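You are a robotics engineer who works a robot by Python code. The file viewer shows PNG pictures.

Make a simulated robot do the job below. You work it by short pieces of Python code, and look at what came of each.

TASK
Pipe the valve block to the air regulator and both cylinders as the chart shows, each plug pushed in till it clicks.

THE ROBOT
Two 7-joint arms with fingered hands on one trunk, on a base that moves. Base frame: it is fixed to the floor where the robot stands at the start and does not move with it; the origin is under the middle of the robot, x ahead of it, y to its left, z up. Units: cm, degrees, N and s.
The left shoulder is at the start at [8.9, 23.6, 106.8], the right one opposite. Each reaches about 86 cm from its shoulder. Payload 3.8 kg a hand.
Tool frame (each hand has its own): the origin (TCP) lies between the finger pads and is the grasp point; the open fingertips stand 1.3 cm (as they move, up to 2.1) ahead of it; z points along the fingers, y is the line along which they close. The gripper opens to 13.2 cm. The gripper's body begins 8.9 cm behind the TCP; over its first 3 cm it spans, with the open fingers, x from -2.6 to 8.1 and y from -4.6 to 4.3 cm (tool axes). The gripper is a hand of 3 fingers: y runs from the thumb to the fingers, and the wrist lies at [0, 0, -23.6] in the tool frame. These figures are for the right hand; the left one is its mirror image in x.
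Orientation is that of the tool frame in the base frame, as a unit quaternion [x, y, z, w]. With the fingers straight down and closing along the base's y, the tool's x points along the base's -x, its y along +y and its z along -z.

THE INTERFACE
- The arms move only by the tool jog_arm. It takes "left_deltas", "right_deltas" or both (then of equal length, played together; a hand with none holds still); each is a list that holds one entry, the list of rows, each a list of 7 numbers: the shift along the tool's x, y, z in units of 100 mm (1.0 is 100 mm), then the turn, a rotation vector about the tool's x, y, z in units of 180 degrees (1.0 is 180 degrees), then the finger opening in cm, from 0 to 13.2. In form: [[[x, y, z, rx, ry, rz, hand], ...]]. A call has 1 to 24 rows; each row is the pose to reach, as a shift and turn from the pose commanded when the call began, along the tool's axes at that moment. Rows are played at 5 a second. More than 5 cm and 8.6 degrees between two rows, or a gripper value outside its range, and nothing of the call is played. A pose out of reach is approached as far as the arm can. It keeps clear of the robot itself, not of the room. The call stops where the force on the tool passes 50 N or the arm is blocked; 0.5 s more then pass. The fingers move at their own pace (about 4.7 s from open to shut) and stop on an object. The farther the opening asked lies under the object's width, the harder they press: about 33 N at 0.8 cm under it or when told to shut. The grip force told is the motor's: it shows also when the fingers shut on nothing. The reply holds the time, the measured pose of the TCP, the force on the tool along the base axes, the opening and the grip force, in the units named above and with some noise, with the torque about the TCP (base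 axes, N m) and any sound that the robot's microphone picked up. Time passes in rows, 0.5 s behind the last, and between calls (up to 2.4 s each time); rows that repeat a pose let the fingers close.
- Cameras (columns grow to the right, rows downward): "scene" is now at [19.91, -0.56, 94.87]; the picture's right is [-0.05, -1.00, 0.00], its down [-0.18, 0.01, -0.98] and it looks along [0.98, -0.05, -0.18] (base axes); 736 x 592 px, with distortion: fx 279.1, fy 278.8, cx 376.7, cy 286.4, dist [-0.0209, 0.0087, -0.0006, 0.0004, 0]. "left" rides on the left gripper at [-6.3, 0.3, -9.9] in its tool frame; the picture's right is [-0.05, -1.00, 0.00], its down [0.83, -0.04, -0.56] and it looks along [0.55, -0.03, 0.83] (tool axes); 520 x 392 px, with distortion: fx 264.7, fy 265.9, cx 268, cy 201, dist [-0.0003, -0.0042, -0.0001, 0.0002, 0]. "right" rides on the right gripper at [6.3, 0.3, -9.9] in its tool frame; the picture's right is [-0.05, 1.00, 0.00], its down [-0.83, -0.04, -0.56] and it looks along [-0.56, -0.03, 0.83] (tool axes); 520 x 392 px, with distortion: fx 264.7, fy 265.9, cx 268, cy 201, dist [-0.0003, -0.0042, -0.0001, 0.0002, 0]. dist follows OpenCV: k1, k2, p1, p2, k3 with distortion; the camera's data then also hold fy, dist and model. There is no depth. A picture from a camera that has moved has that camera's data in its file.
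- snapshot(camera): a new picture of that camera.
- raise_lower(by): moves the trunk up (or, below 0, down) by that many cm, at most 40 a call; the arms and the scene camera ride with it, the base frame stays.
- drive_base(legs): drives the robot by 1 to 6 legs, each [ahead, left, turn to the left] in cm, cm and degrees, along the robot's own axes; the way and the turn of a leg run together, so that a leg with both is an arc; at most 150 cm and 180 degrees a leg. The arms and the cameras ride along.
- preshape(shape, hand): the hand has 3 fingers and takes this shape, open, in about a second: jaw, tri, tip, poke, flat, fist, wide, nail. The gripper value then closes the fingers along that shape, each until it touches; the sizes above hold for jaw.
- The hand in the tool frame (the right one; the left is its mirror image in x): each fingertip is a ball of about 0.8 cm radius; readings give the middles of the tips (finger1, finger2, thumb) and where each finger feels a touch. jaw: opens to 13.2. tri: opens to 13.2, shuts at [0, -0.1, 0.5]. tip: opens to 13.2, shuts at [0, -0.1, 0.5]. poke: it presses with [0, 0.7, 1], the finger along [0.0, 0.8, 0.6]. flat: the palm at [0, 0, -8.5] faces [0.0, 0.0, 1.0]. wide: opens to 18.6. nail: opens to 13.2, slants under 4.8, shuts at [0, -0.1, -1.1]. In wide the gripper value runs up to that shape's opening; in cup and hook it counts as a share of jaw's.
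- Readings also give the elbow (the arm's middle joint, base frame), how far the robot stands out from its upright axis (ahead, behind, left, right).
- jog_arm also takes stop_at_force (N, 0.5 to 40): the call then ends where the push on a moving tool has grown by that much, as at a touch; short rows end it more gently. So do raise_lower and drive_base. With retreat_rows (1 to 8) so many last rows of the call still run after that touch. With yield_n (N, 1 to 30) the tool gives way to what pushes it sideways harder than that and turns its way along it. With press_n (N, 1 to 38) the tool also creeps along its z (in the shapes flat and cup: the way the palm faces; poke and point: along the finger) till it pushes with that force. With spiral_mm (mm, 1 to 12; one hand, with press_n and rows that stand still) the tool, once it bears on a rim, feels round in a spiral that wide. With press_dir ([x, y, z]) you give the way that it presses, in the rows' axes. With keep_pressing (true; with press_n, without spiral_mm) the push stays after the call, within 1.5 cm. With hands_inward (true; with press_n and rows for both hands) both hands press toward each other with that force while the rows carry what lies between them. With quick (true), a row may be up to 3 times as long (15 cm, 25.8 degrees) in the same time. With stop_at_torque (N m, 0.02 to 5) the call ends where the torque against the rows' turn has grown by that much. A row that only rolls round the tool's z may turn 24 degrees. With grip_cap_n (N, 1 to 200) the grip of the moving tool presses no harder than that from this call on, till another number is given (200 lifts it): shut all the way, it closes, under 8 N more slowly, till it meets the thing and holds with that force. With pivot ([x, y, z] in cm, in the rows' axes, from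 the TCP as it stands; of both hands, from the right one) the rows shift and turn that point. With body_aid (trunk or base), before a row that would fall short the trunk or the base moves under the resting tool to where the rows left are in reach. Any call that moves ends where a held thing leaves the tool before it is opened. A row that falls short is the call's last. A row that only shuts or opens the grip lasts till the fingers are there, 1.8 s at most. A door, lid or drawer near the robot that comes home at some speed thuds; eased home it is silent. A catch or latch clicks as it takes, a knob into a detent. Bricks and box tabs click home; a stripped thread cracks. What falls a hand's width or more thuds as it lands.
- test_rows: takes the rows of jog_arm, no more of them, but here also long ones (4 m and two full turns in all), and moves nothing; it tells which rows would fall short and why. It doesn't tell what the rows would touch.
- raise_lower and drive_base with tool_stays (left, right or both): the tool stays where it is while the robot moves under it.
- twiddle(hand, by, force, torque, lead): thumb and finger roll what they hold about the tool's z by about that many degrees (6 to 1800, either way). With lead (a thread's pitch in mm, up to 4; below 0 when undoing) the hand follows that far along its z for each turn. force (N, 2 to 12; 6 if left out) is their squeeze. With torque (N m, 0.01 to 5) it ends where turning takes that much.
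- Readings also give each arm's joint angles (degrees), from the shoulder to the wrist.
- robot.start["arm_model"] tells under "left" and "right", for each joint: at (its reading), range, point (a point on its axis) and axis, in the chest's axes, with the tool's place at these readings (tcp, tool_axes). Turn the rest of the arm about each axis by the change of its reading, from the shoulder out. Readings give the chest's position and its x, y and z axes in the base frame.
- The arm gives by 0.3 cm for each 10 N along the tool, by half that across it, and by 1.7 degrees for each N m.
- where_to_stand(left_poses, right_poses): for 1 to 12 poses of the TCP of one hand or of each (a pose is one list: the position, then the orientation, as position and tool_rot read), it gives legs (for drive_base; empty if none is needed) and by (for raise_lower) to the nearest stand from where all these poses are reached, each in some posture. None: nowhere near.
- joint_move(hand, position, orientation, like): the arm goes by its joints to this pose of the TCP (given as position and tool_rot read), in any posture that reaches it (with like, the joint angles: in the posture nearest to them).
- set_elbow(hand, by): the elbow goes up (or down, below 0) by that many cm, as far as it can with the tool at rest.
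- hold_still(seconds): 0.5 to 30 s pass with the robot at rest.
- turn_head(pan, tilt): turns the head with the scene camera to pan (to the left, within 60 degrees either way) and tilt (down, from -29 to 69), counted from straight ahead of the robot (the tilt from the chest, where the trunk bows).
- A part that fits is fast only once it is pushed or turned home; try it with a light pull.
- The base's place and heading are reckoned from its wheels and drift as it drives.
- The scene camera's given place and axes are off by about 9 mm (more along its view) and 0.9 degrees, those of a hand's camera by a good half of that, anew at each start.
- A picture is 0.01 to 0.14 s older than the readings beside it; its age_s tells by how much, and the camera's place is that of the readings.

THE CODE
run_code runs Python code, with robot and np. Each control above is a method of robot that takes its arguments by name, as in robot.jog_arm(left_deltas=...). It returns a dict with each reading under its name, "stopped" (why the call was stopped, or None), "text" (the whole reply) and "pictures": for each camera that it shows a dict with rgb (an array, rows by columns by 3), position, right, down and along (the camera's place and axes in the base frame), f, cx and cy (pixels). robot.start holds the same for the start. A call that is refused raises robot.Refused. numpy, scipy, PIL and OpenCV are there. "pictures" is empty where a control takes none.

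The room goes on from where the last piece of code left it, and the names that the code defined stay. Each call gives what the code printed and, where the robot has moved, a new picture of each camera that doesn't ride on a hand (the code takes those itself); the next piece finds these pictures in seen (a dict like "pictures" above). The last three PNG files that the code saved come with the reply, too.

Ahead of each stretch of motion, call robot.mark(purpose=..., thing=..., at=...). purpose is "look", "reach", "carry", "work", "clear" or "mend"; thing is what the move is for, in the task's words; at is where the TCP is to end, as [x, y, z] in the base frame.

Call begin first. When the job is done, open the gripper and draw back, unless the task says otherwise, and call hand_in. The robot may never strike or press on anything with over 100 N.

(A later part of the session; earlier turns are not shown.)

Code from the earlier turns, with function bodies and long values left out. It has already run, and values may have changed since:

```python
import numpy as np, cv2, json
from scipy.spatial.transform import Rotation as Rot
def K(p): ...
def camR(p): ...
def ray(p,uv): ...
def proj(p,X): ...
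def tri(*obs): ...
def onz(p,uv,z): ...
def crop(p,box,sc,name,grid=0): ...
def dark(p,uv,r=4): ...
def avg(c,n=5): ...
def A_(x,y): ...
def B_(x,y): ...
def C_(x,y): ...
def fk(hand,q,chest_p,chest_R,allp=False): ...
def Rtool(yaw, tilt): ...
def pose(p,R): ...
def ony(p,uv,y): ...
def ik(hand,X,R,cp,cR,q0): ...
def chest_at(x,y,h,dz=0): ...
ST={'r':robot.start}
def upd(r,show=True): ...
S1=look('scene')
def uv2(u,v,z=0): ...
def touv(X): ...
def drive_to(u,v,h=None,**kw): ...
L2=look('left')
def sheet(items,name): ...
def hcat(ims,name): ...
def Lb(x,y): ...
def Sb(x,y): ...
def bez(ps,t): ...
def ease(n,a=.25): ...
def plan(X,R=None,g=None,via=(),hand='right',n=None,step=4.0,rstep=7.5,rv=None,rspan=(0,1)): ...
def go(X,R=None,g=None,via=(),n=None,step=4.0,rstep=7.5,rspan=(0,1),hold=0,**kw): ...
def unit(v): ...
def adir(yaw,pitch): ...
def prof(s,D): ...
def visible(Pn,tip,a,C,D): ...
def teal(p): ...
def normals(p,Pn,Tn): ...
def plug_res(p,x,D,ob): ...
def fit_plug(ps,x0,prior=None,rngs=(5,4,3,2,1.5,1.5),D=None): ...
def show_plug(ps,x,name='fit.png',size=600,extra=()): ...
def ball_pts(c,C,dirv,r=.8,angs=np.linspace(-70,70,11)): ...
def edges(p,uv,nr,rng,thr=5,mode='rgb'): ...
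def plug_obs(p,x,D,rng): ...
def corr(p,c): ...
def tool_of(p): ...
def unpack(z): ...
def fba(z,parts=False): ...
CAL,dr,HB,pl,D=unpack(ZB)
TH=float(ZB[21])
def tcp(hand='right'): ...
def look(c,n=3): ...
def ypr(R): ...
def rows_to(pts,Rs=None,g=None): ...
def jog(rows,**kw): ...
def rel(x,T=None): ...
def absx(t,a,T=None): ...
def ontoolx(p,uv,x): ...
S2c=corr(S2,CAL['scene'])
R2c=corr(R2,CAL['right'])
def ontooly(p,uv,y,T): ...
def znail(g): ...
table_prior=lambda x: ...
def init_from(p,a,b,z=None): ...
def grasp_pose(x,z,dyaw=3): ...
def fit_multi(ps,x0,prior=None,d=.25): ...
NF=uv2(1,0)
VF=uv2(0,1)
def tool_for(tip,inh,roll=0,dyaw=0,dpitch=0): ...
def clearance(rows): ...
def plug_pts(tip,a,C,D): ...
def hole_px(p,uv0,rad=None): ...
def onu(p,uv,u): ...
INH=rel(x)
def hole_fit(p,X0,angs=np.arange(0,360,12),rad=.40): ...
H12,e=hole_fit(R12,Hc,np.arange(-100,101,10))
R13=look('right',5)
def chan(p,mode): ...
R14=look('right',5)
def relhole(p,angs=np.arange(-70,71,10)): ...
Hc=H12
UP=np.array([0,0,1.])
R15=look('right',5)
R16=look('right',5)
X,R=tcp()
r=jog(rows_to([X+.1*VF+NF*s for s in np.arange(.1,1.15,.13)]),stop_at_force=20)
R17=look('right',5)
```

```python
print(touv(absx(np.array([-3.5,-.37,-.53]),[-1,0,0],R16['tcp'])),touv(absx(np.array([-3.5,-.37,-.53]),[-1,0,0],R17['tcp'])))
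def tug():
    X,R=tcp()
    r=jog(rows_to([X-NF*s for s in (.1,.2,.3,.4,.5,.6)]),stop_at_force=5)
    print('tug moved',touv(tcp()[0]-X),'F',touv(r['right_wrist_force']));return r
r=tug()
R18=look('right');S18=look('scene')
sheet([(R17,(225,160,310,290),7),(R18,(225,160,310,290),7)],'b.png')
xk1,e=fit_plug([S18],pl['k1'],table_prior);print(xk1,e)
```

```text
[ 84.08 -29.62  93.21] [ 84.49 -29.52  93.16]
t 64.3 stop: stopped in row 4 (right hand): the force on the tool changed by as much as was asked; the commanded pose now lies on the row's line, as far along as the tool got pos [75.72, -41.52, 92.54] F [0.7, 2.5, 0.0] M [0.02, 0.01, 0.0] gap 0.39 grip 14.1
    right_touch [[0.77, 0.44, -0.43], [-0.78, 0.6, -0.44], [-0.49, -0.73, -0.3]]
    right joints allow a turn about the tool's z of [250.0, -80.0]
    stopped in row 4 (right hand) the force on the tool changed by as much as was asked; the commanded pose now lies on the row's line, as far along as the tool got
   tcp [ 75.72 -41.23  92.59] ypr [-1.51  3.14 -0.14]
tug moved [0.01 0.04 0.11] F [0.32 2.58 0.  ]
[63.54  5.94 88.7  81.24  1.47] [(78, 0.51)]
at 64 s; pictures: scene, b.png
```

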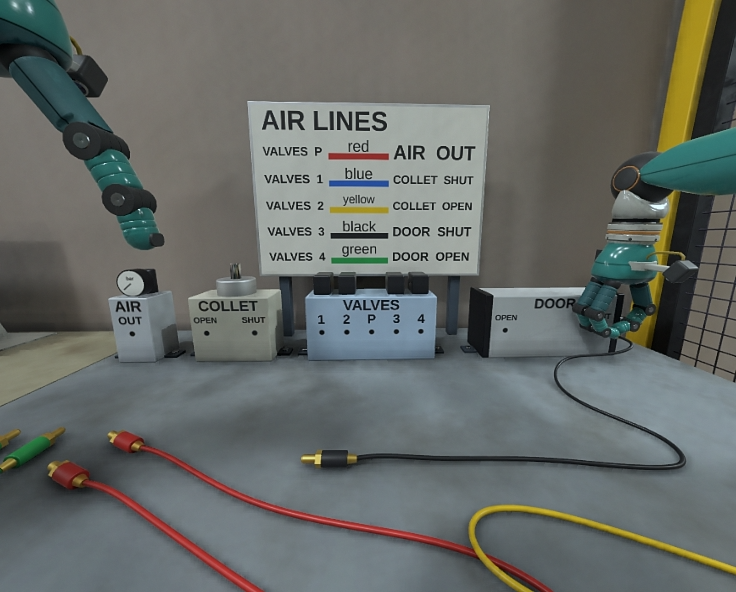

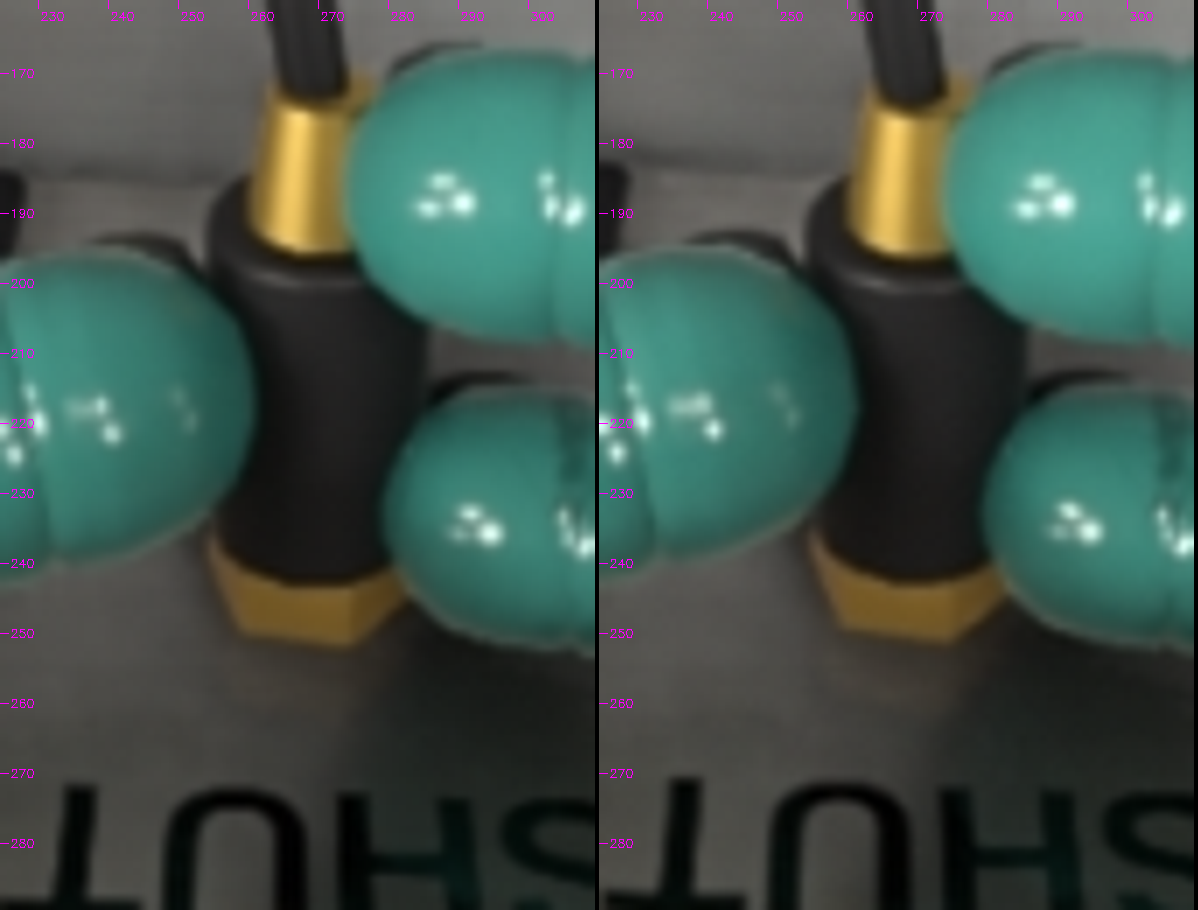

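```python
ZH=93.17;UF=83.15
def leave_to(Xg,Rg,via,g=2.6,n=None,rspan=(.12,.95),nopen=3):
    X,R=tcp()
    rows=[[0,0,0,0,0,0,2.6]]+plan(Xg,Rg,g,via=[X-7*R[:,2]-.7*NF,*via],n=n,rspan=rspan)
    for w in rows[:4]:w[6]=2.6
    c=clearance(rows);tx=robot.test_rows(right_deltas=[rows])['text'];print(len(rows),'clear',c[5:,3:].min(0),tx.split('\n')[0])
    assert 'every row' in tx
    return rows
Xg,Rg=grasp_pose(xk1,90.2)
rows=leave_to(Xg,Rg,[uv2(68,-22,101),Xg+[0,0,9]],n=18)
robot.mark(purpose='clear',thing='black hose plug in DOOR SHUT',at=tcp()[0].tolist())
r=jog(rows[:1])
robot.mark(purpose='reach',thing='second black hose plug',at=Xg.tolist())
r=jog(leave_to(Xg,Rg,[uv2(68,-22,101),Xg+[0,0,9]],n=18)[1:])
Ra=look('right');x,e=fit_multi([Ra],xk1,table_prior);print(x,e,rel(x));show_plug([Ra],x)
```

```text
20 clear [3.79 2.38] every row is in reach
t 65.7 stop: None pos [75.48, -41.66, 92.31] F [-0.6, -0.9, -0.7] M [0.0, 0.01, -0.01] gap 2.67 grip 0.1
    left_mean force [0.06, -0.17, -0.02]
    right_mean force [0.5, 1.37, 0.49]
    right joints allow a turn about the tool's z of [250.0, -80.0]
   tcp [ 75.6  -41.47  92.28] ypr [-1.4   3.   -0.21]
20 clear [3.82 2.38] every row is in reach
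t 70.0 stop: None pos [63.15, 2.49, 90.31] F [0.1, -0.1, -0.5] M [0.02, -0.01, -0.01] gap 2.67 grip 0.1
    right joints allow a turn about the tool's z of [280.0, -70.0]
   tcp [63.27  2.72 90.32] ypr [83.92  3.85  0.34]
[63.4   6.06 88.78 81.17  1.54] (57, [(72, 0.39)]) (array([-3.23,  0.21,  1.77]), array([-1.  , -0.05,  0.04]))
at 70 s; pictures: scene, fit.png
```

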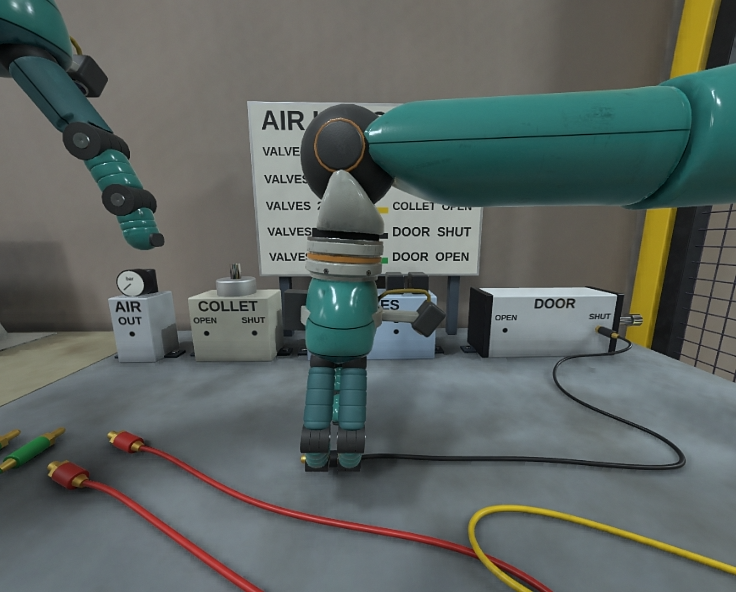

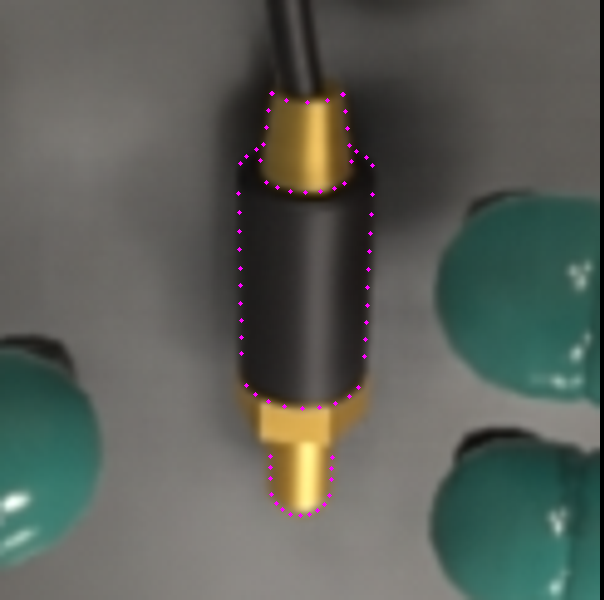

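```python
INH0=(np.array([-3.52,-.52,-.53]),unit([-.994,-.11,.005]))
def pinch(x,g=2.4,dyaw=3):
    Xg,Rg=grasp_pose(x,88.15,dyaw)
    X,R=tcp();n=max(3,int((X[2]-88.15)/.45)+1)
    r=jog(plan(Xg,Rg,g,via=[[Xg[0],Xg[1],(X[2]*2+88.15)/3]],n=n)+rows_to([[Xg[0],Xg[1],z] for z in np.arange(88.05,87.3,-.1)],Rg,g),stop_at_force=2.5)
    z=tcp()[0][2];assert r['stopped'] and z<88.1,z
    r=jog([[0,0,0,0,0,0,0.0]]*2,grip_cap_n=8,press_n=3);print(r['right_fingertips'])
    assert .4<r['right_finger_gap']<1.4 and all(t is not None for t in r['right_touch'])
    return r
def carry(port,via,roll=0,d=2.0,n=None,rspan=(.05,.8),thing='',**kw):
    Xp,Rp=tool_for(port-d*NF,INH0,roll);X,R=tcp()
    rows=plan(Xp,Rp,0.0,via=[X+[0,0,7],*via,Xp-4*NF+[0,0,1]],n=n,rspan=rspan,**kw)
    c=clearance(rows)[:,3:].min(0);tx=robot.test_rows(right_deltas=[rows])['text'];print(len(rows),c,tx.split('\n')[0])
    assert c[0]>1.2 and 'every row' in tx
    robot.mark(purpose='carry',thing=thing,at=Xp.tolist())
    return jog(rows)
def measure(Hguess,angs=np.arange(0,360,12),name='fit.png'):
    global INH
    p=look('right',5)
    pri=lambda x:[(rel(x,p['tcp'])[0][2]+.53)*6,(rel(x,p['tcp'])[1][2]-.005)*25]
    x,e=fit_multi([p],absx(*INH,T=p['tcp']),pri,d=.12)
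    Hg=np.array(Hguess,float);Hg[2]=ZH
    if len(angs)==30:Hg=onz(p,dark(p,proj(p,Hg)[0],13),ZH)
    Hh,e2=hole_fit(p,Hg,angs);INH=rel(x,p['tcp'])
    print('tip',touv(x),'yaw,pitch',x[3:]-[TH,0],e,INH,'\nhole',touv(Hh),e2,'d',touv(Hh-x[:3]))
    t=np.radians(np.arange(0,360,30))[:,None];show_plug([p],x,name,700,extra=Hh+.4*(UP*np.cos(t)+VF*np.sin(t)))
    return p,x,Hh
robot.mark(purpose='reach',thing='second black hose plug',at=grasp_pose(x,87.8)[0].tolist())
pinch(x)
carry(HB['3'],[],thing='black hose plug to VALVES 3');INH=INH0
p,x,Hh=measure(HB['3'])
```

```text
t 72.7 stop: stopped in row 11 (right hand): the force on the tool changed by as much as was asked; the commanded pose now lies on the row's line, as far along as the tool got pos [62.65, 2.68, 87.83] F [-1.2, 0.0, 0.5] M [0.01, 0.03, 0.0] gap 2.42 grip 0.0
    right_touch [[1.56, 1.49, -0.27], None, None]
    right joints allow a turn about the tool's z of [280.0, -70.0]
    stopped in row 11 (right hand) the force on the tool changed by as much as was asked; the commanded pose now lies on the row's line, as far along as the tool got
   tcp [62.8   2.88 87.88] ypr [83.88  3.86 -0.09]
t 74.6 stop: None pos [62.6, 2.62, 87.7] F [-0.2, 0.1, 3.7] M [-0.03, 0.02, 0.0] gap 0.93 grip 7.7
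    left_mean force [-0.18, 0.36, -0.07]
    right_mean force [-0.76, -0.33, 4.22]
    right_touch [[0.99, 0.83, -0.75], [-1.13, 0.59, -1.07], [-0.13, -0.74, -1.23]]
    right joints allow a turn about the tool's z of [280.0, -70.0]
   tcp [62.8   2.68 87.73] ypr [83.86  3.77 -0.12]
[[1.19, 1.21, -1.23], [-1.23, 1.07, -1.09], [-0.02, -1.37, -1.37]]
21 [2.05 0.03] every row is in reach
t 79.1 stop: None pos [77.28, -6.95, 92.57] F [-0.1, 0.0, 0.0] M [0.04, 0.0, -0.01] gap 0.85 grip 8.2
    right_touch [[0.83, 0.61, -1.0], [-1.07, 0.5, -0.99], [-0.02, -0.83, -0.96]]
    right joints allow a turn about the tool's z of [220.0, -120.0]
   tcp [77.34 -6.83 92.48] ypr [-1.77  0.33  0.5 ]
tip [80.99  4.7  93.2 ] yaw,pitch [ 2.19 -1.06] (33, [(51, 0.61)]) (array([-3.47, -0.42, -0.7 ]), array([-1.  , -0.08,  0.02])) 
hole [82.96  4.5  93.17] 0.08 d [ 1.97 -0.2  -0.03]
at 79 s; pictures: scene, fit.png
```

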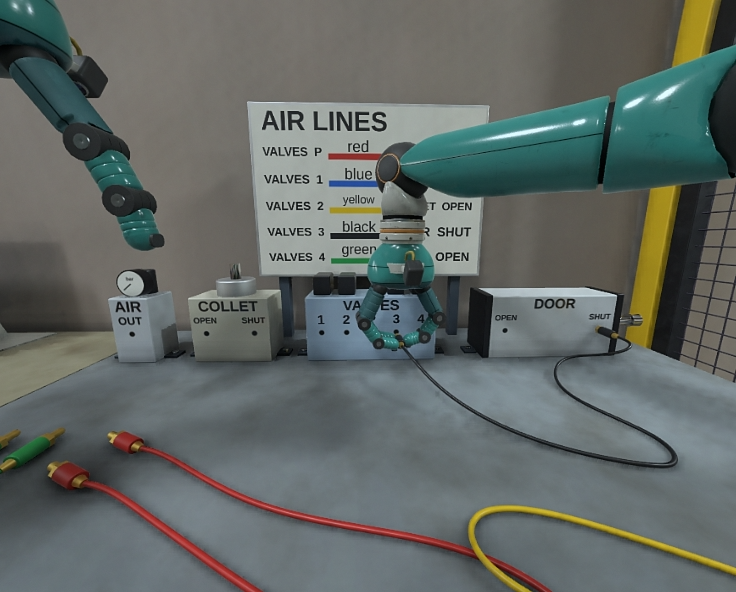

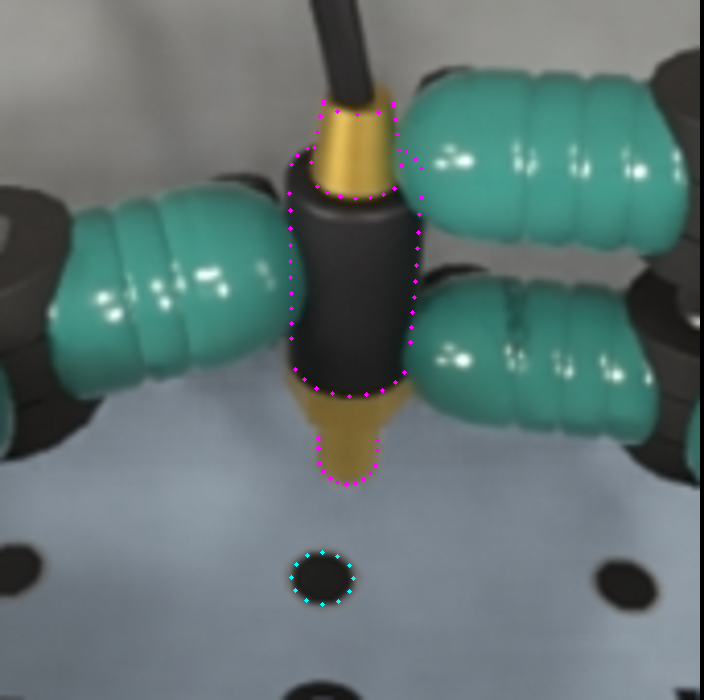

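```python
Sx=look('scene',5)
x1,e=fit_multi([p],x,None,d=.1);print(touv(x1),x1[3:]-[TH,0],e,rel(x1))
hh=[hole_fit(p,onz(p,dark(p,proj(p,Hh+k*4*VF)[0],12),ZH))[0] for k in(-1,0,1)];print([touv(h) for h in hh],np.linalg.norm(hh[2]-hh[0]))
k=8/np.linalg.norm(hh[2]-hh[0]);print('scaled',touv(p['position']+k*(hh[1]-p['position'])))
print(touv(tcp()[0]),touv(ST['r']['right_position']),ST['r']['right_fingertips'])
X,R=tcp();show_plug([p,Sx],x1,size=800,extra=[X+R@np.array(t) for t in ST['r']['right_fingertips']])
```

```text
[80.86  4.7  93.31] [ 2.13 -2.09] (36, [(51, 0.62)]) (array([-3.34, -0.41, -0.81]), array([-1.  , -0.08,  0.04]))
[array([82.96,  0.52, 93.17]), array([82.96,  4.5 , 93.17]), array([82.96,  8.49, 93.17])] 7.976958558960814
scaled [83.    4.5  93.14]
[77.49  4.72 92.48] [77.46  4.59 92.57] [[1.18, 1.1, -1.16], [-1.23, 1.07, -1.09], [0.02, -1.43, -1.26]]
at 79 s; pictures: fit.png
```

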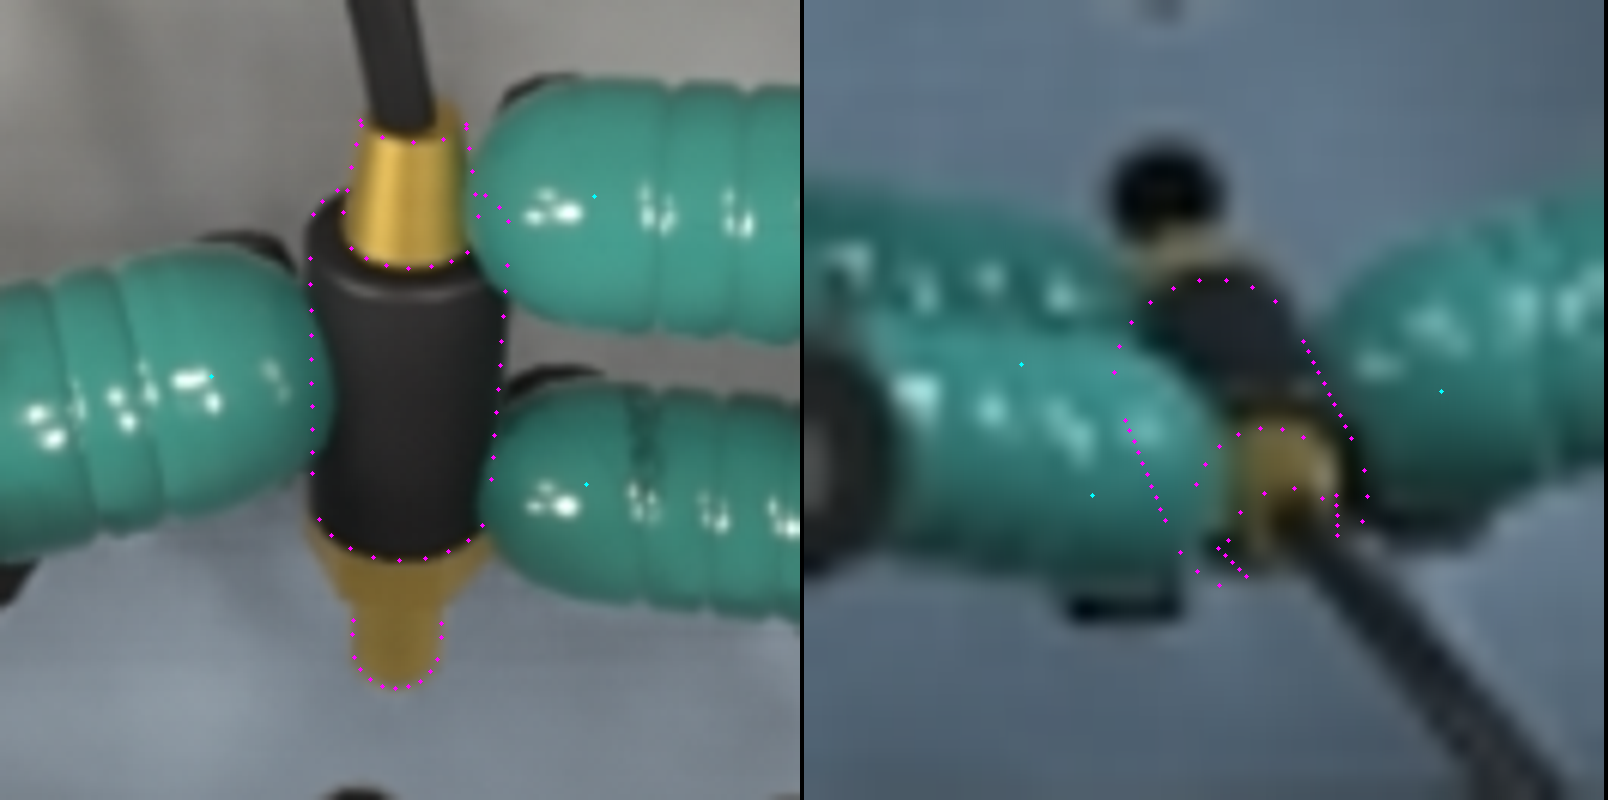

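```python
ZH=93.15
def measure(Hguess,angs=np.arange(0,360,12),name='fit.png'):
    global INH
    p=look('right',5)
    x,e=fit_multi([p],absx(*INH,T=p['tcp']),None,d=.15)
    Hg=np.array(Hguess,float);Hg[2]=ZH
    if len(angs)==30:Hg=onz(p,dark(p,proj(p,Hg)[0],13),ZH)
    Hh,e2=hole_fit(p,Hg,angs);INH=rel(x,p['tcp'])
    print('tip',touv(x),'yaw,pitch',x[3:]-[TH,0],e,INH,'\nhole',touv(Hh),e2,'d',touv(Hh-x[:3]))
    t=np.radians(np.arange(0,360,30))[:,None];show_plug([p],x,name,700,extra=Hh+.4*(UP*np.cos(t)+VF*np.sin(t)))
    return p,x,Hh
def lineup(Hh,roll=0,d=.45,cap=14):
    Xp,Rp=tool_for(Hh-d*NF,INH,roll)
    r=jog(plan(Xp,Rp,0.0,n=5),grip_cap_n=cap);print(r['right_fingertips'])
    return measure(Hh,np.arange(-80,81,10)-roll)
INH=rel(x1)
p,x,Hh=lineup(Hh+[.02,0,-.02])
```

```text
t 80.5 stop: None pos [79.13, -7.33, 92.14] F [-0.5, -0.1, -0.2] M [0.01, -0.01, -0.03] gap 0.63 grip 14.2
    right_touch [[0.79, 0.53, -0.79], [-1.1, 0.47, -0.93], [-0.12, -0.77, -1.01]]
    right joints allow a turn about the tool's z of [220.0, -120.0]
   tcp [79.17 -7.24 92.02] ypr [-4.07  2.5  -0.19]
[[1.18, 1.1, -1.16], [-1.16, 0.97, -1.03], [0.03, -1.33, -1.12]]
tip [82.7   4.31 92.87] yaw,pitch [-2.94 -0.98] (36, [(44, 0.48)]) (array([-3.33, -0.53, -0.71]), array([-0.99, -0.13,  0.06])) 
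hole [82.97  4.49 93.15] 0.11 d [0.27 0.17 0.28]
at 81 s; pictures: scene, fit.png
```

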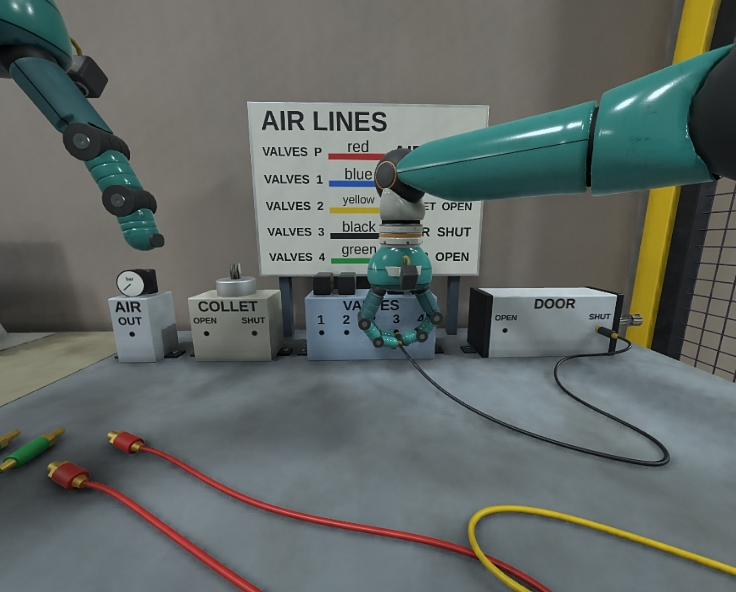

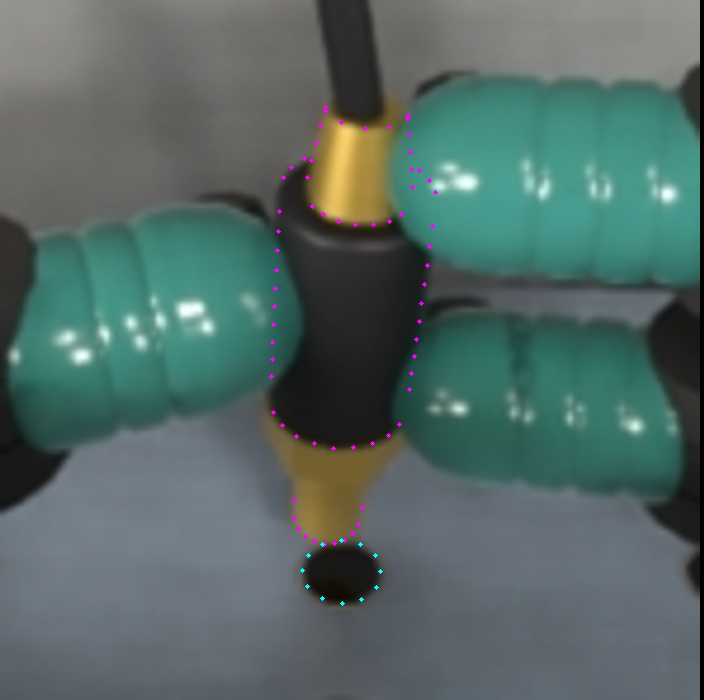

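```python
p,x,Hh=measure(Hh,np.arange(-100,101,10))
def push(Hh,roll=0,F=20,thing=''):
    X,R=tcp();tip=absx(*INH)[:3];d=(Hh-tip)@NF
    ds=max(d-.05,.2);X1,R1=tool_for(Hh-ds*NF,INH,roll)
    pts=[(X+X1)/2,X1]+[X1+NF*s for s in np.arange(.14,ds+1.32+.95,.17)]
    Rs=[R@Rot.from_rotvec(Rot.from_matrix(R.T@R1).as_rotvec()/2).as_matrix()]+[R1]*(len(pts)-1)
    robot.mark(purpose='work',thing=thing,at=(X1+(ds+1.32)*NF).tolist())
    r=jog(rows_to(pts,Rs),stop_at_force=F)
    print('tip rel hole',touv(absx(*INH)[:3]-Hh),'F',touv(r['right_wrist_force']),r['right_fingertips'])
    q=look('right');sheet([(q,(200,150,340,300),6)],'b.png');return r
r=push(Hh,thing='black hose plug into VALVES 3')
```

```text
tip [82.71  4.31 92.86] yaw,pitch [-2.94 -0.87] (38, [(43, 0.47)]) (array([-3.35, -0.53, -0.7 ]), array([-0.99, -0.13,  0.06])) 
hole [82.97  4.49 93.15] 0.16 d [0.26 0.17 0.29]
t 84.2 stop: None pos [80.93, -7.55, 92.24] F [-14.5, -1.1, -1.6] M [-0.03, -0.16, -0.01] gap 0.63 grip 14.5
    right_touch [[0.78, 0.68, -0.87], [-0.96, 0.33, -0.78], [-0.21, -0.64, -0.94]]
    right joints allow a turn about the tool's z of [230.0, -110.0]
   tcp [81.   -7.33 92.31] ypr [-1.01  3.28 -0.06]
tip rel hole [1.57 0.19 0.05] F [-14.18  -3.24  -1.6 ] [[1.18, 1.1, -1.16], [-1.16, 0.97, -1.03], [0.03, -1.33, -1.12]]
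at 84 s; pictures: scene, fit.png, b.png
```

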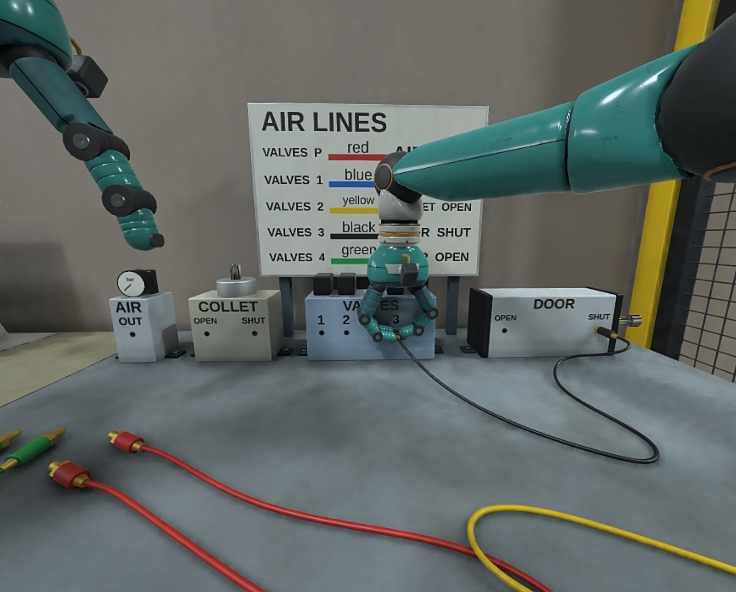

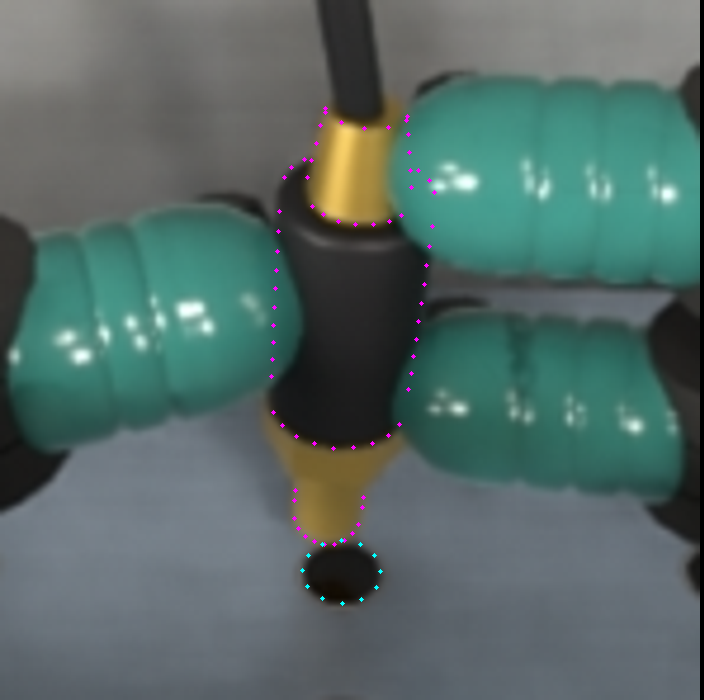

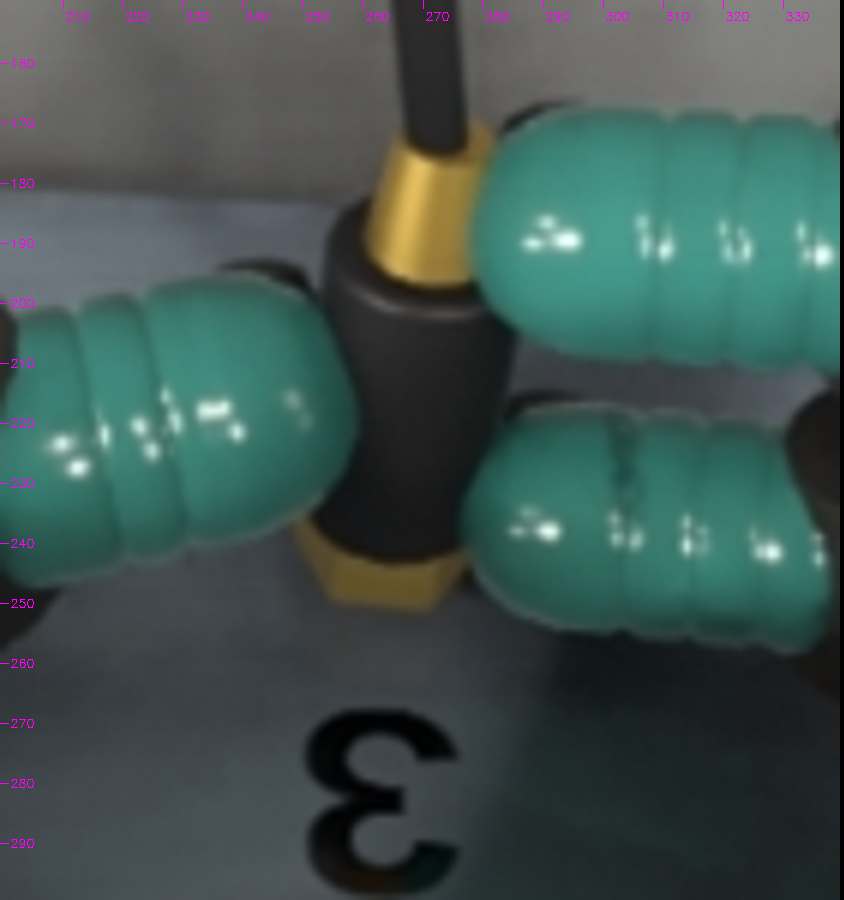

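```python
X,R=tcp()
r=jog(rows_to([X-.1*VF-.04*UP+NF*s for s in np.arange(.1,.85,.12)]),stop_at_force=10)
print('tip rel hole',touv(absx(*INH)[:3]-Hh),'F',touv(r['right_wrist_force']),r['right_fingertips'])
q=look('right');sheet([(q,(200,150,340,300),6)],'b.png')
```

```text
t 86.0 stop: stopped in row 6 (right hand): the force on the tool changed by as much as was asked; the commanded pose now lies on the row's line, as far along as the tool got pos [81.06, -7.62, 92.26] F [-7.4, -1.4, -0.2] M [0.01, -0.08, 0.01] gap 0.65 grip 13.9
    right_touch [[0.75, 0.69, -0.94], [-0.89, 0.41, -0.77], [-0.12, -0.76, -0.92]]
    right joints allow a turn about the tool's z of [230.0, -110.0]
    heard snap
    stopped in row 6 (right hand) the force on the tool changed by as much as was asked; the commanded pose now lies on the row's line, as far along as the tool got
   tcp [81.13 -7.46 92.18] ypr [-0.92  3.03  0.02]
tip rel hole [ 1.72  0.08 -0.1 ] F [-7.11 -2.48 -0.2 ] [[1.18, 1.1, -1.16], [-1.16, 0.97, -1.03], [0.03, -1.33, -1.12]]
at 86 s; pictures: scene, b.png
```

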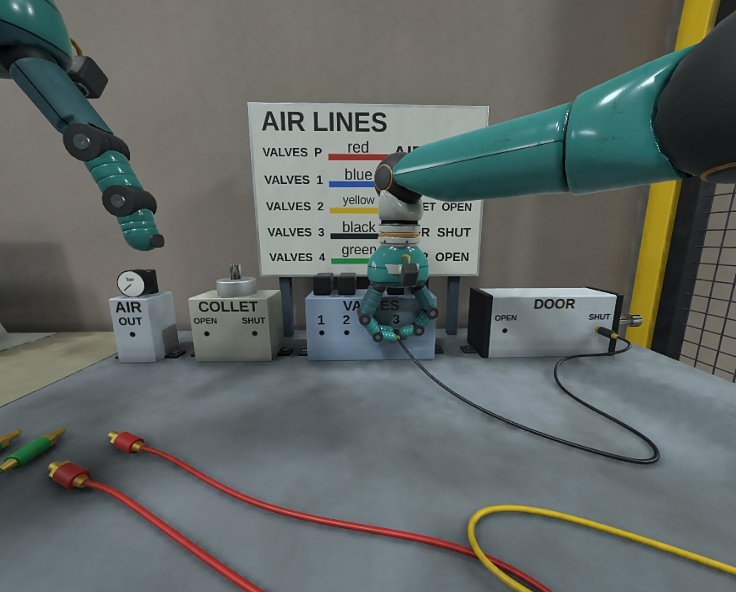

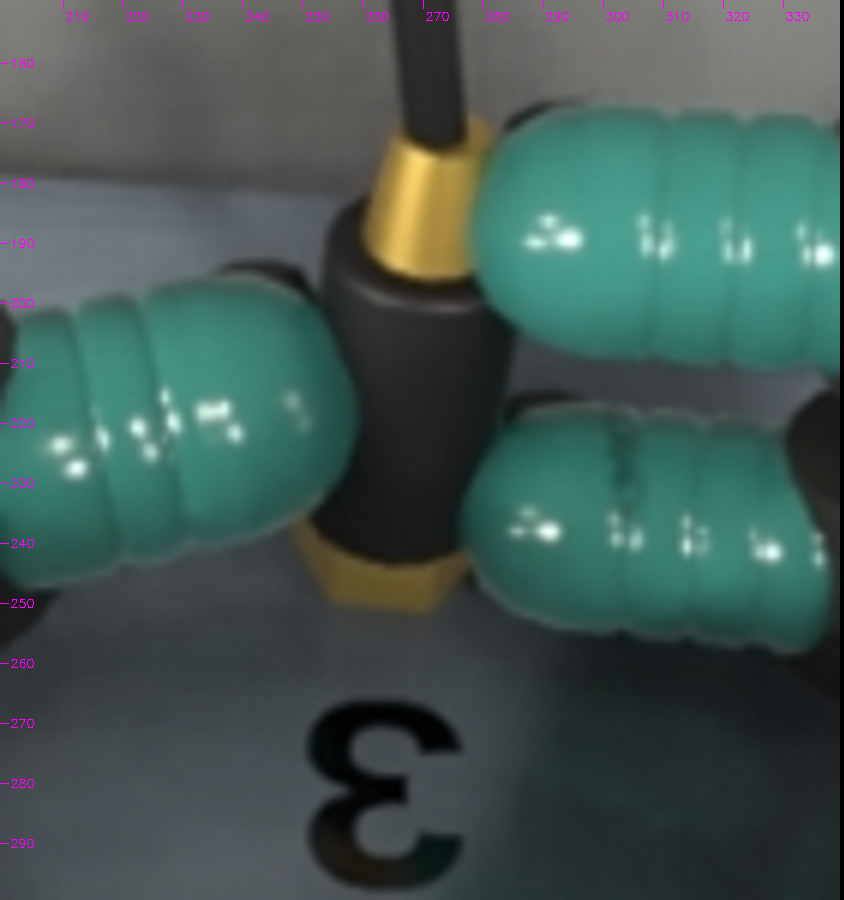

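```python
def tug():
    X,R=tcp();pre=max(0,-np.array(ST['r']['right_wrist_force'])@NF)
    r=jog(rows_to([X-NF*s for s in np.arange(.12,.7+pre*.04,.12)]),stop_at_force=float(5+pre))
    print('tug moved',touv(tcp()[0]-X),'F',touv(r['right_wrist_force']));return r,touv(tcp()[0]-X)[0]
def release(thing):
    robot.mark(purpose='clear',thing=thing,at=tcp()[0].tolist());return jog([[0,0,0,0,0,0,2.6]])
r,m=tug();assert m>-.35
release('black hose plug in VALVES 3')
L2c=corr(L2,CAL['left']);S1c=corr(S1,CAL['scene'])
PX={}
for n,ps,a,b in [('r1',[L2c,R2c,S2c],(209,44),(256,69.5)),('r2',[L2c,S2c],(224,-1),(275,28.5)),('b1',[L2c,R2c],(310,198),(276,186.5)),('b2',[L2c,R2c],(324,174),(289,161)),
   ('g1',[R2c,L2c,S1c],(486.5,156),(494,134)),('g2',[R2c,L2c,S1c],(467,157),(473,135)),('y1',[R2c,S1c],(119,52),(150,61.5)),('y2',[R2c,S1c],(118,77),(148,85.5))]:
    xi=init_from(ps[0],a,b);x,e=fit_plug(ps[:1],xi,table_prior,rngs=(3,2,2,1.5));x,e=fit_plug(ps,x,table_prior,rngs=(3,2,2,1.5));PX[n]=x;print(n,touv(x),x[3]-TH,e)
def evalstand(u,v,items):
    X=uv2(u,v);c1,c2=chest_at(X[0]-.26,X[1],TH);out=[]
    for k,(X,R) in items.items():
        q,e=ik('right',X,R,c1,c2,np.array([100,50,-60,80,100,-90,0.]));out.append(f'{k}:{q[1]:.0f}/{q[3]:.0f}/{q[5]:.0f}/{q[6]:.0f}/{e:.1f}')
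    print(u,v,' '.join(out))
IT={k:tool_for(HB[k]+2.5*NF,INH0,rl) for k,rl in [('P',-27),('air',0),('2',-27),('copen',0),('dopen',0),('4',27),('cshut',0),('1',-27)]}
IT.update({k:grasp_pose(x,87.8) for k,x in PX.items()})
print(touv([20.39,6.48,0]))
for u,v in [(19.2,26),(19.2,33),(19.2,40),(19.2,46),(19.2,50),(21,42)]:evalstand(u,v,IT)
```

```text
t 87.9 stop: None pos [80.61, -7.61, 92.33] F [8.4, -1.3, -1.5] M [-0.02, 0.06, 0.0] gap 0.58 grip 13.5
    right_touch [[1.07, 0.36, -0.85], [-0.88, 0.42, -0.58], [-0.19, -0.66, -0.69]]
    right joints allow a turn about the tool's z of [230.0, -120.0]
   tcp [80.74 -7.5  92.32] ypr [-1.1   3.42 -0.1 ]
tug moved [-0.38 -0.09  0.15] F [ 8.5  -0.04 -1.5 ]
Traceback (most recent call last):
  File "code41", line 8, in <module>
    r,m=tug();assert m>-.35
                     ^^^^^^
AssertionError
at 88 s; pictures: scene
```

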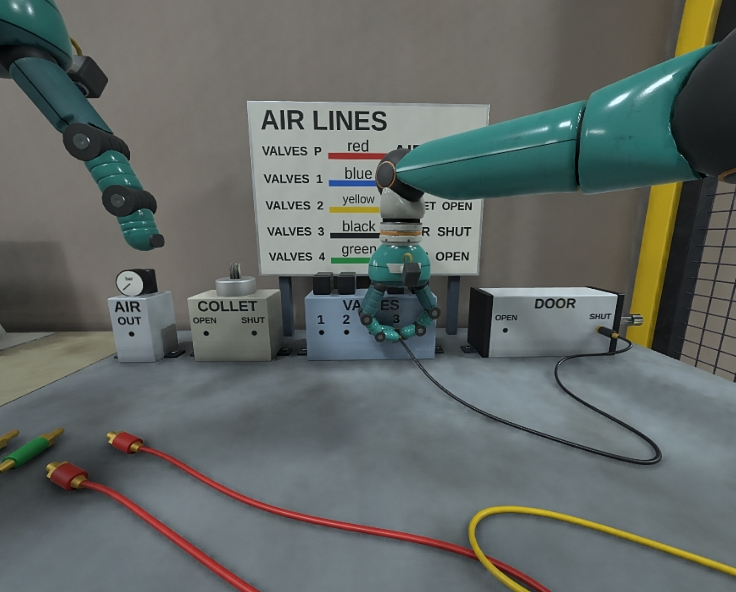

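```python
q=look('right')
def tug():
    X,R=tcp();pre=max(0,-np.array(ST['r']['right_wrist_force'])@NF)
    r=jog(rows_to([X-NF*s for s in np.arange(.12,.65+pre*.04,.12)]),stop_at_force=5)
    print('tug moved',touv(tcp()[0]-X),'F',touv(r['right_wrist_force']))
    return bool(r['stopped']) or np.array(r['right_wrist_force'])@NF>3
def release(thing):
    X,R=tcp();f=np.array(ST['r']['right_wrist_force'])@NF
    robot.mark(purpose='clear',thing=thing,at=X.tolist())
    return jog(rows_to([X+NF*f*.04]*4,g=2.6) if f>3 else [[0,0,0,0,0,0,2.6]])
release('black hose plug in VALVES 3')
q2=look('right');sheet([(q,(200,150,340,300),6),(q2,(200,150,340,300),6)],'b.png')
def seated(p,k,Hh=None):
    Hh=HB[k] if Hh is None else Hh
    x,e=fit_multi([p],np.r_[Hh+1.32*NF,TH,0],None,d=.2);print(k,'tip-hole',touv(x[:3]-Hh),x[3:]-[TH,0],e);return x
seated(q2,'3',Hh)
L2c=corr(L2,CAL['left']);S1c=corr(S1,CAL['scene'])
PX={}
for n,ps,a,b in [('r1',[L2c,R2c,S2c],(209,44),(256,69.5)),('r2',[L2c,S2c],(224,-1),(275,28.5)),('b1',[L2c,R2c],(310,198),(276,186.5)),('b2',[L2c,R2c],(324,174),(289,161)),
   ('g1',[R2c,L2c,S1c],(486.5,156),(494,134)),('g2',[R2c,L2c,S1c],(467,157),(473,135)),('y1',[R2c,S1c],(119,52),(150,61.5)),('y2',[R2c,S1c],(118,77),(148,85.5))]:
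    xi=init_from(ps[0],a,b);x,e=fit_plug(ps[:1],xi,table_prior,rngs=(3,2,2,1.5));x,e=fit_plug(ps,x,table_prior,rngs=(3,2,2,1.5));PX[n]=x;print(n,touv(x),x[3]-TH,e)
def evalstand(u,v,items):
    X=uv2(u,v);c1,c2=chest_at(X[0]-.26,X[1],TH);out=[]
    for k,(X,R) in items.items():
        q,e=ik('right',X,R,c1,c2,np.array([100,50,-60,80,100,-90,0.]));out.append(f'{k}:{q[1]:.0f}/{q[3]:.0f}/{q[5]:.0f}/{q[6]:.0f}/{e:.1f}')
    print(u,v,' '.join(out))
IT={k:tool_for(HB[k]+2.5*NF,INH0,rl) for k,rl in [('P',-27),('air',0),('2',-27),('copen',0),('dopen',0),('4',27),('cshut',0),('1',-27)]}
IT.update({k:grasp_pose(x,87.8) for k,x in PX.items()})
print(touv([20.39,6.48,0]))
for u,v in [(19.2,26),(19.2,33),(19.2,40),(19.2,46),(19.2,50),(21,42)]:evalstand(u,v,IT)
```

```text
t 89.1 stop: None pos [80.65, -7.47, 92.34] F [0.0, 0.5, 0.0] M [-0.01, 0.01, 0.0] gap 2.59 grip 0.1
    left_mean force [-0.1, -0.23, -0.12]
    right_mean force [0.43, -0.48, -0.16]
    right joints allow a turn about the tool's z of [230.0, -110.0]
   tcp [80.73 -7.54 92.43] ypr [-0.79  3.18 -0.05]
3 tip-hole [ 1.67 -0.08  0.02] [0.09 1.32] (39, [(57, 0.56)])
r1 [61.75 36.68 88.88] 66.99531056566299 [(67, 0.54), (72, 0.55), (66, 0.45)]
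r2 [65.45 35.12 88.89] 66.8815518168933 [(53, 0.49), (66, 0.44)]
b1 [44.67 23.99 88.75] -108.92063028895328 [(74, 0.49), (55, 0.66)]
b2 [48.4  22.71 88.79] -109.2845876296467 [(76, 0.45), (54, 0.69)]
g1 [66.33 44.74 88.83] 1.426365468065807 [(76, 0.45), (37, 0.62), (70, 0.43)]
g2 [66.41 40.54 88.86] 1.255512216304596 [(50, 0.71), (46, 0.56), (70, 0.51)]
y1 [ 44.61 -25.24  88.9 ] -109.1216056294326 [(76, 0.57), (74, 0.58)]
y2 [ 48.39 -26.62  88.9 ] -108.91302074777013 [(76, 0.5), (74, 0.59)]
[19.2   9.43  0.  ]
19.2 26 P:18/29/-96/-65/0.0 air:-10/11/-75/-54/8.9 2:6/11/-95/-71/0.3 copen:-3/11/-81/-62/4.0 dopen:49/33/-87/-94/0.0 4:46/38/-87/-89/0.0 cshut:3/11/-85/-68/1.4 1:3/11/-95/-68/1.4 r1:23/90/-79/-73/0.0 r2:24/84/-79/-81/0.0 b1:25/121/-97/127/0.0 b2:29/117/-96/120/0.0 g1:-1/56/-82/-17/0.0 g2:8/69/-82/-13/0.0 y1:116/126/-58/44/0.0 y2:111/118/-61/40/0.0
19.2 33 P:30/42/-94/-64/0.0 air:-6/11/-79/-58/5.8 2:24/36/-95/-64/0.0 copen:3/11/-85/-67/1.6 dopen:45/11/-86/-112/0.8 4:42/15/-92/-107/0.0 cshut:16/27/-88/-66/0.0 1:15/25/-96/-66/0.0 r1:35/101/-79/-75/0.0 r2:36/95/-79/-82/0.0 b1:37/131/-98/124/0.0 b2:42/126/-96/116/0.0 g1:13/76/-82/-12/0.0 g2:20/84/-82/-10/0.0 y1:118/115/-56/27/0.0 y2:112/107/-59/24/0.0
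19.2 40 P:39/47/-92/-68/0.0 air:-1/11/-83/-64/3.1 2:34/45/-93/-66/0.0 copen:14/24/-88/-66/0.0 dopen:50/11/-83/-117/3.0 4:47/11/-92/-115/1.9 cshut:29/42/-88/-64/0.0 1:29/41/-95/-64/0.0 r1:46/109/-78/-79/0.0 r2:47/102/-78/-86/0.0 b1:51/139/-97/117/0.0 b2:55/133/-94/109/0.0 g1:25/90/-83/-10/0.0 g2:32/96/-83/-11/0.0 y1:117/101/-55/11/0.0 y2:111/92/-58/9/0.0
19.2 46 P:44/47/-89/-73/0.0 air:4/11/-85/-68/1.2 2:41/47/-91/-70/0.0 copen:26/39/-88/-64/0.0 dopen:55/11/-80/-122/5.2 4:52/11/-91/-119/4.0 cshut:37/47/-88/-67/0.0 1:37/46/-93/-67/0.0 r1:56/114/-77/-84/0.0 r2:56/106/-78/-92/0.0 b1:65/143/-92/108/0.0 b2:68/136/-89/101/0.0 g1:35/99/-83/-12/0.0 g2:42/103/-82/-14/0.0 y1:114/87/-55/-3/0.0 y2:107/77/-59/-5/0.0
19.2 50 P:47/44/-87/-78/0.0 air:7/12/-87/-71/0.1 2:44/47/-89/-73/0.0 copen:32/44/-88/-65/0.0 dopen:57/11/-78/-125/6.9 4:54/11/-90/-122/5.5 cshut:41/48/-88/-70/0.0 1:41/47/-91/-70/0.0 r1:63/116/-77/-89/0.0 r2:62/107/-77/-97/0.0 b1:69/144/-99/98/0.0 b2:76/137/-85/94/0.0 g1:42/103/-82/-14/0.0 g2:48/107/-82/-17/0.0 y1:110/76/-57/-12/0.0 y2:103/64/-62/-14/0.0
21 42 P:45/57/-92/-65/0.0 air:-0/11/-85/-64/1.2 2:41/56/-94/-62/0.0 copen:25/45/-88/-57/0.0 dopen:53/11/-84/-120/2.5 4:49/11/-94/-116/1.3 cshut:36/54/-88/-59/0.0 1:36/53/-95/-59/0.0 r1:51/115/-78/-77/0.0 r2:51/108/-78/-85/0.0 b1:55/144/-97/118/0.0 b2:59/138/-93/110/0.0 g1:29/97/-83/-7/0.0 g2:36/103/-83/-8/0.0 y1:119/99/-53/6/0.0 y2:112/90/-56/4/0.0
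at 89 s; pictures: scene, b.png
```

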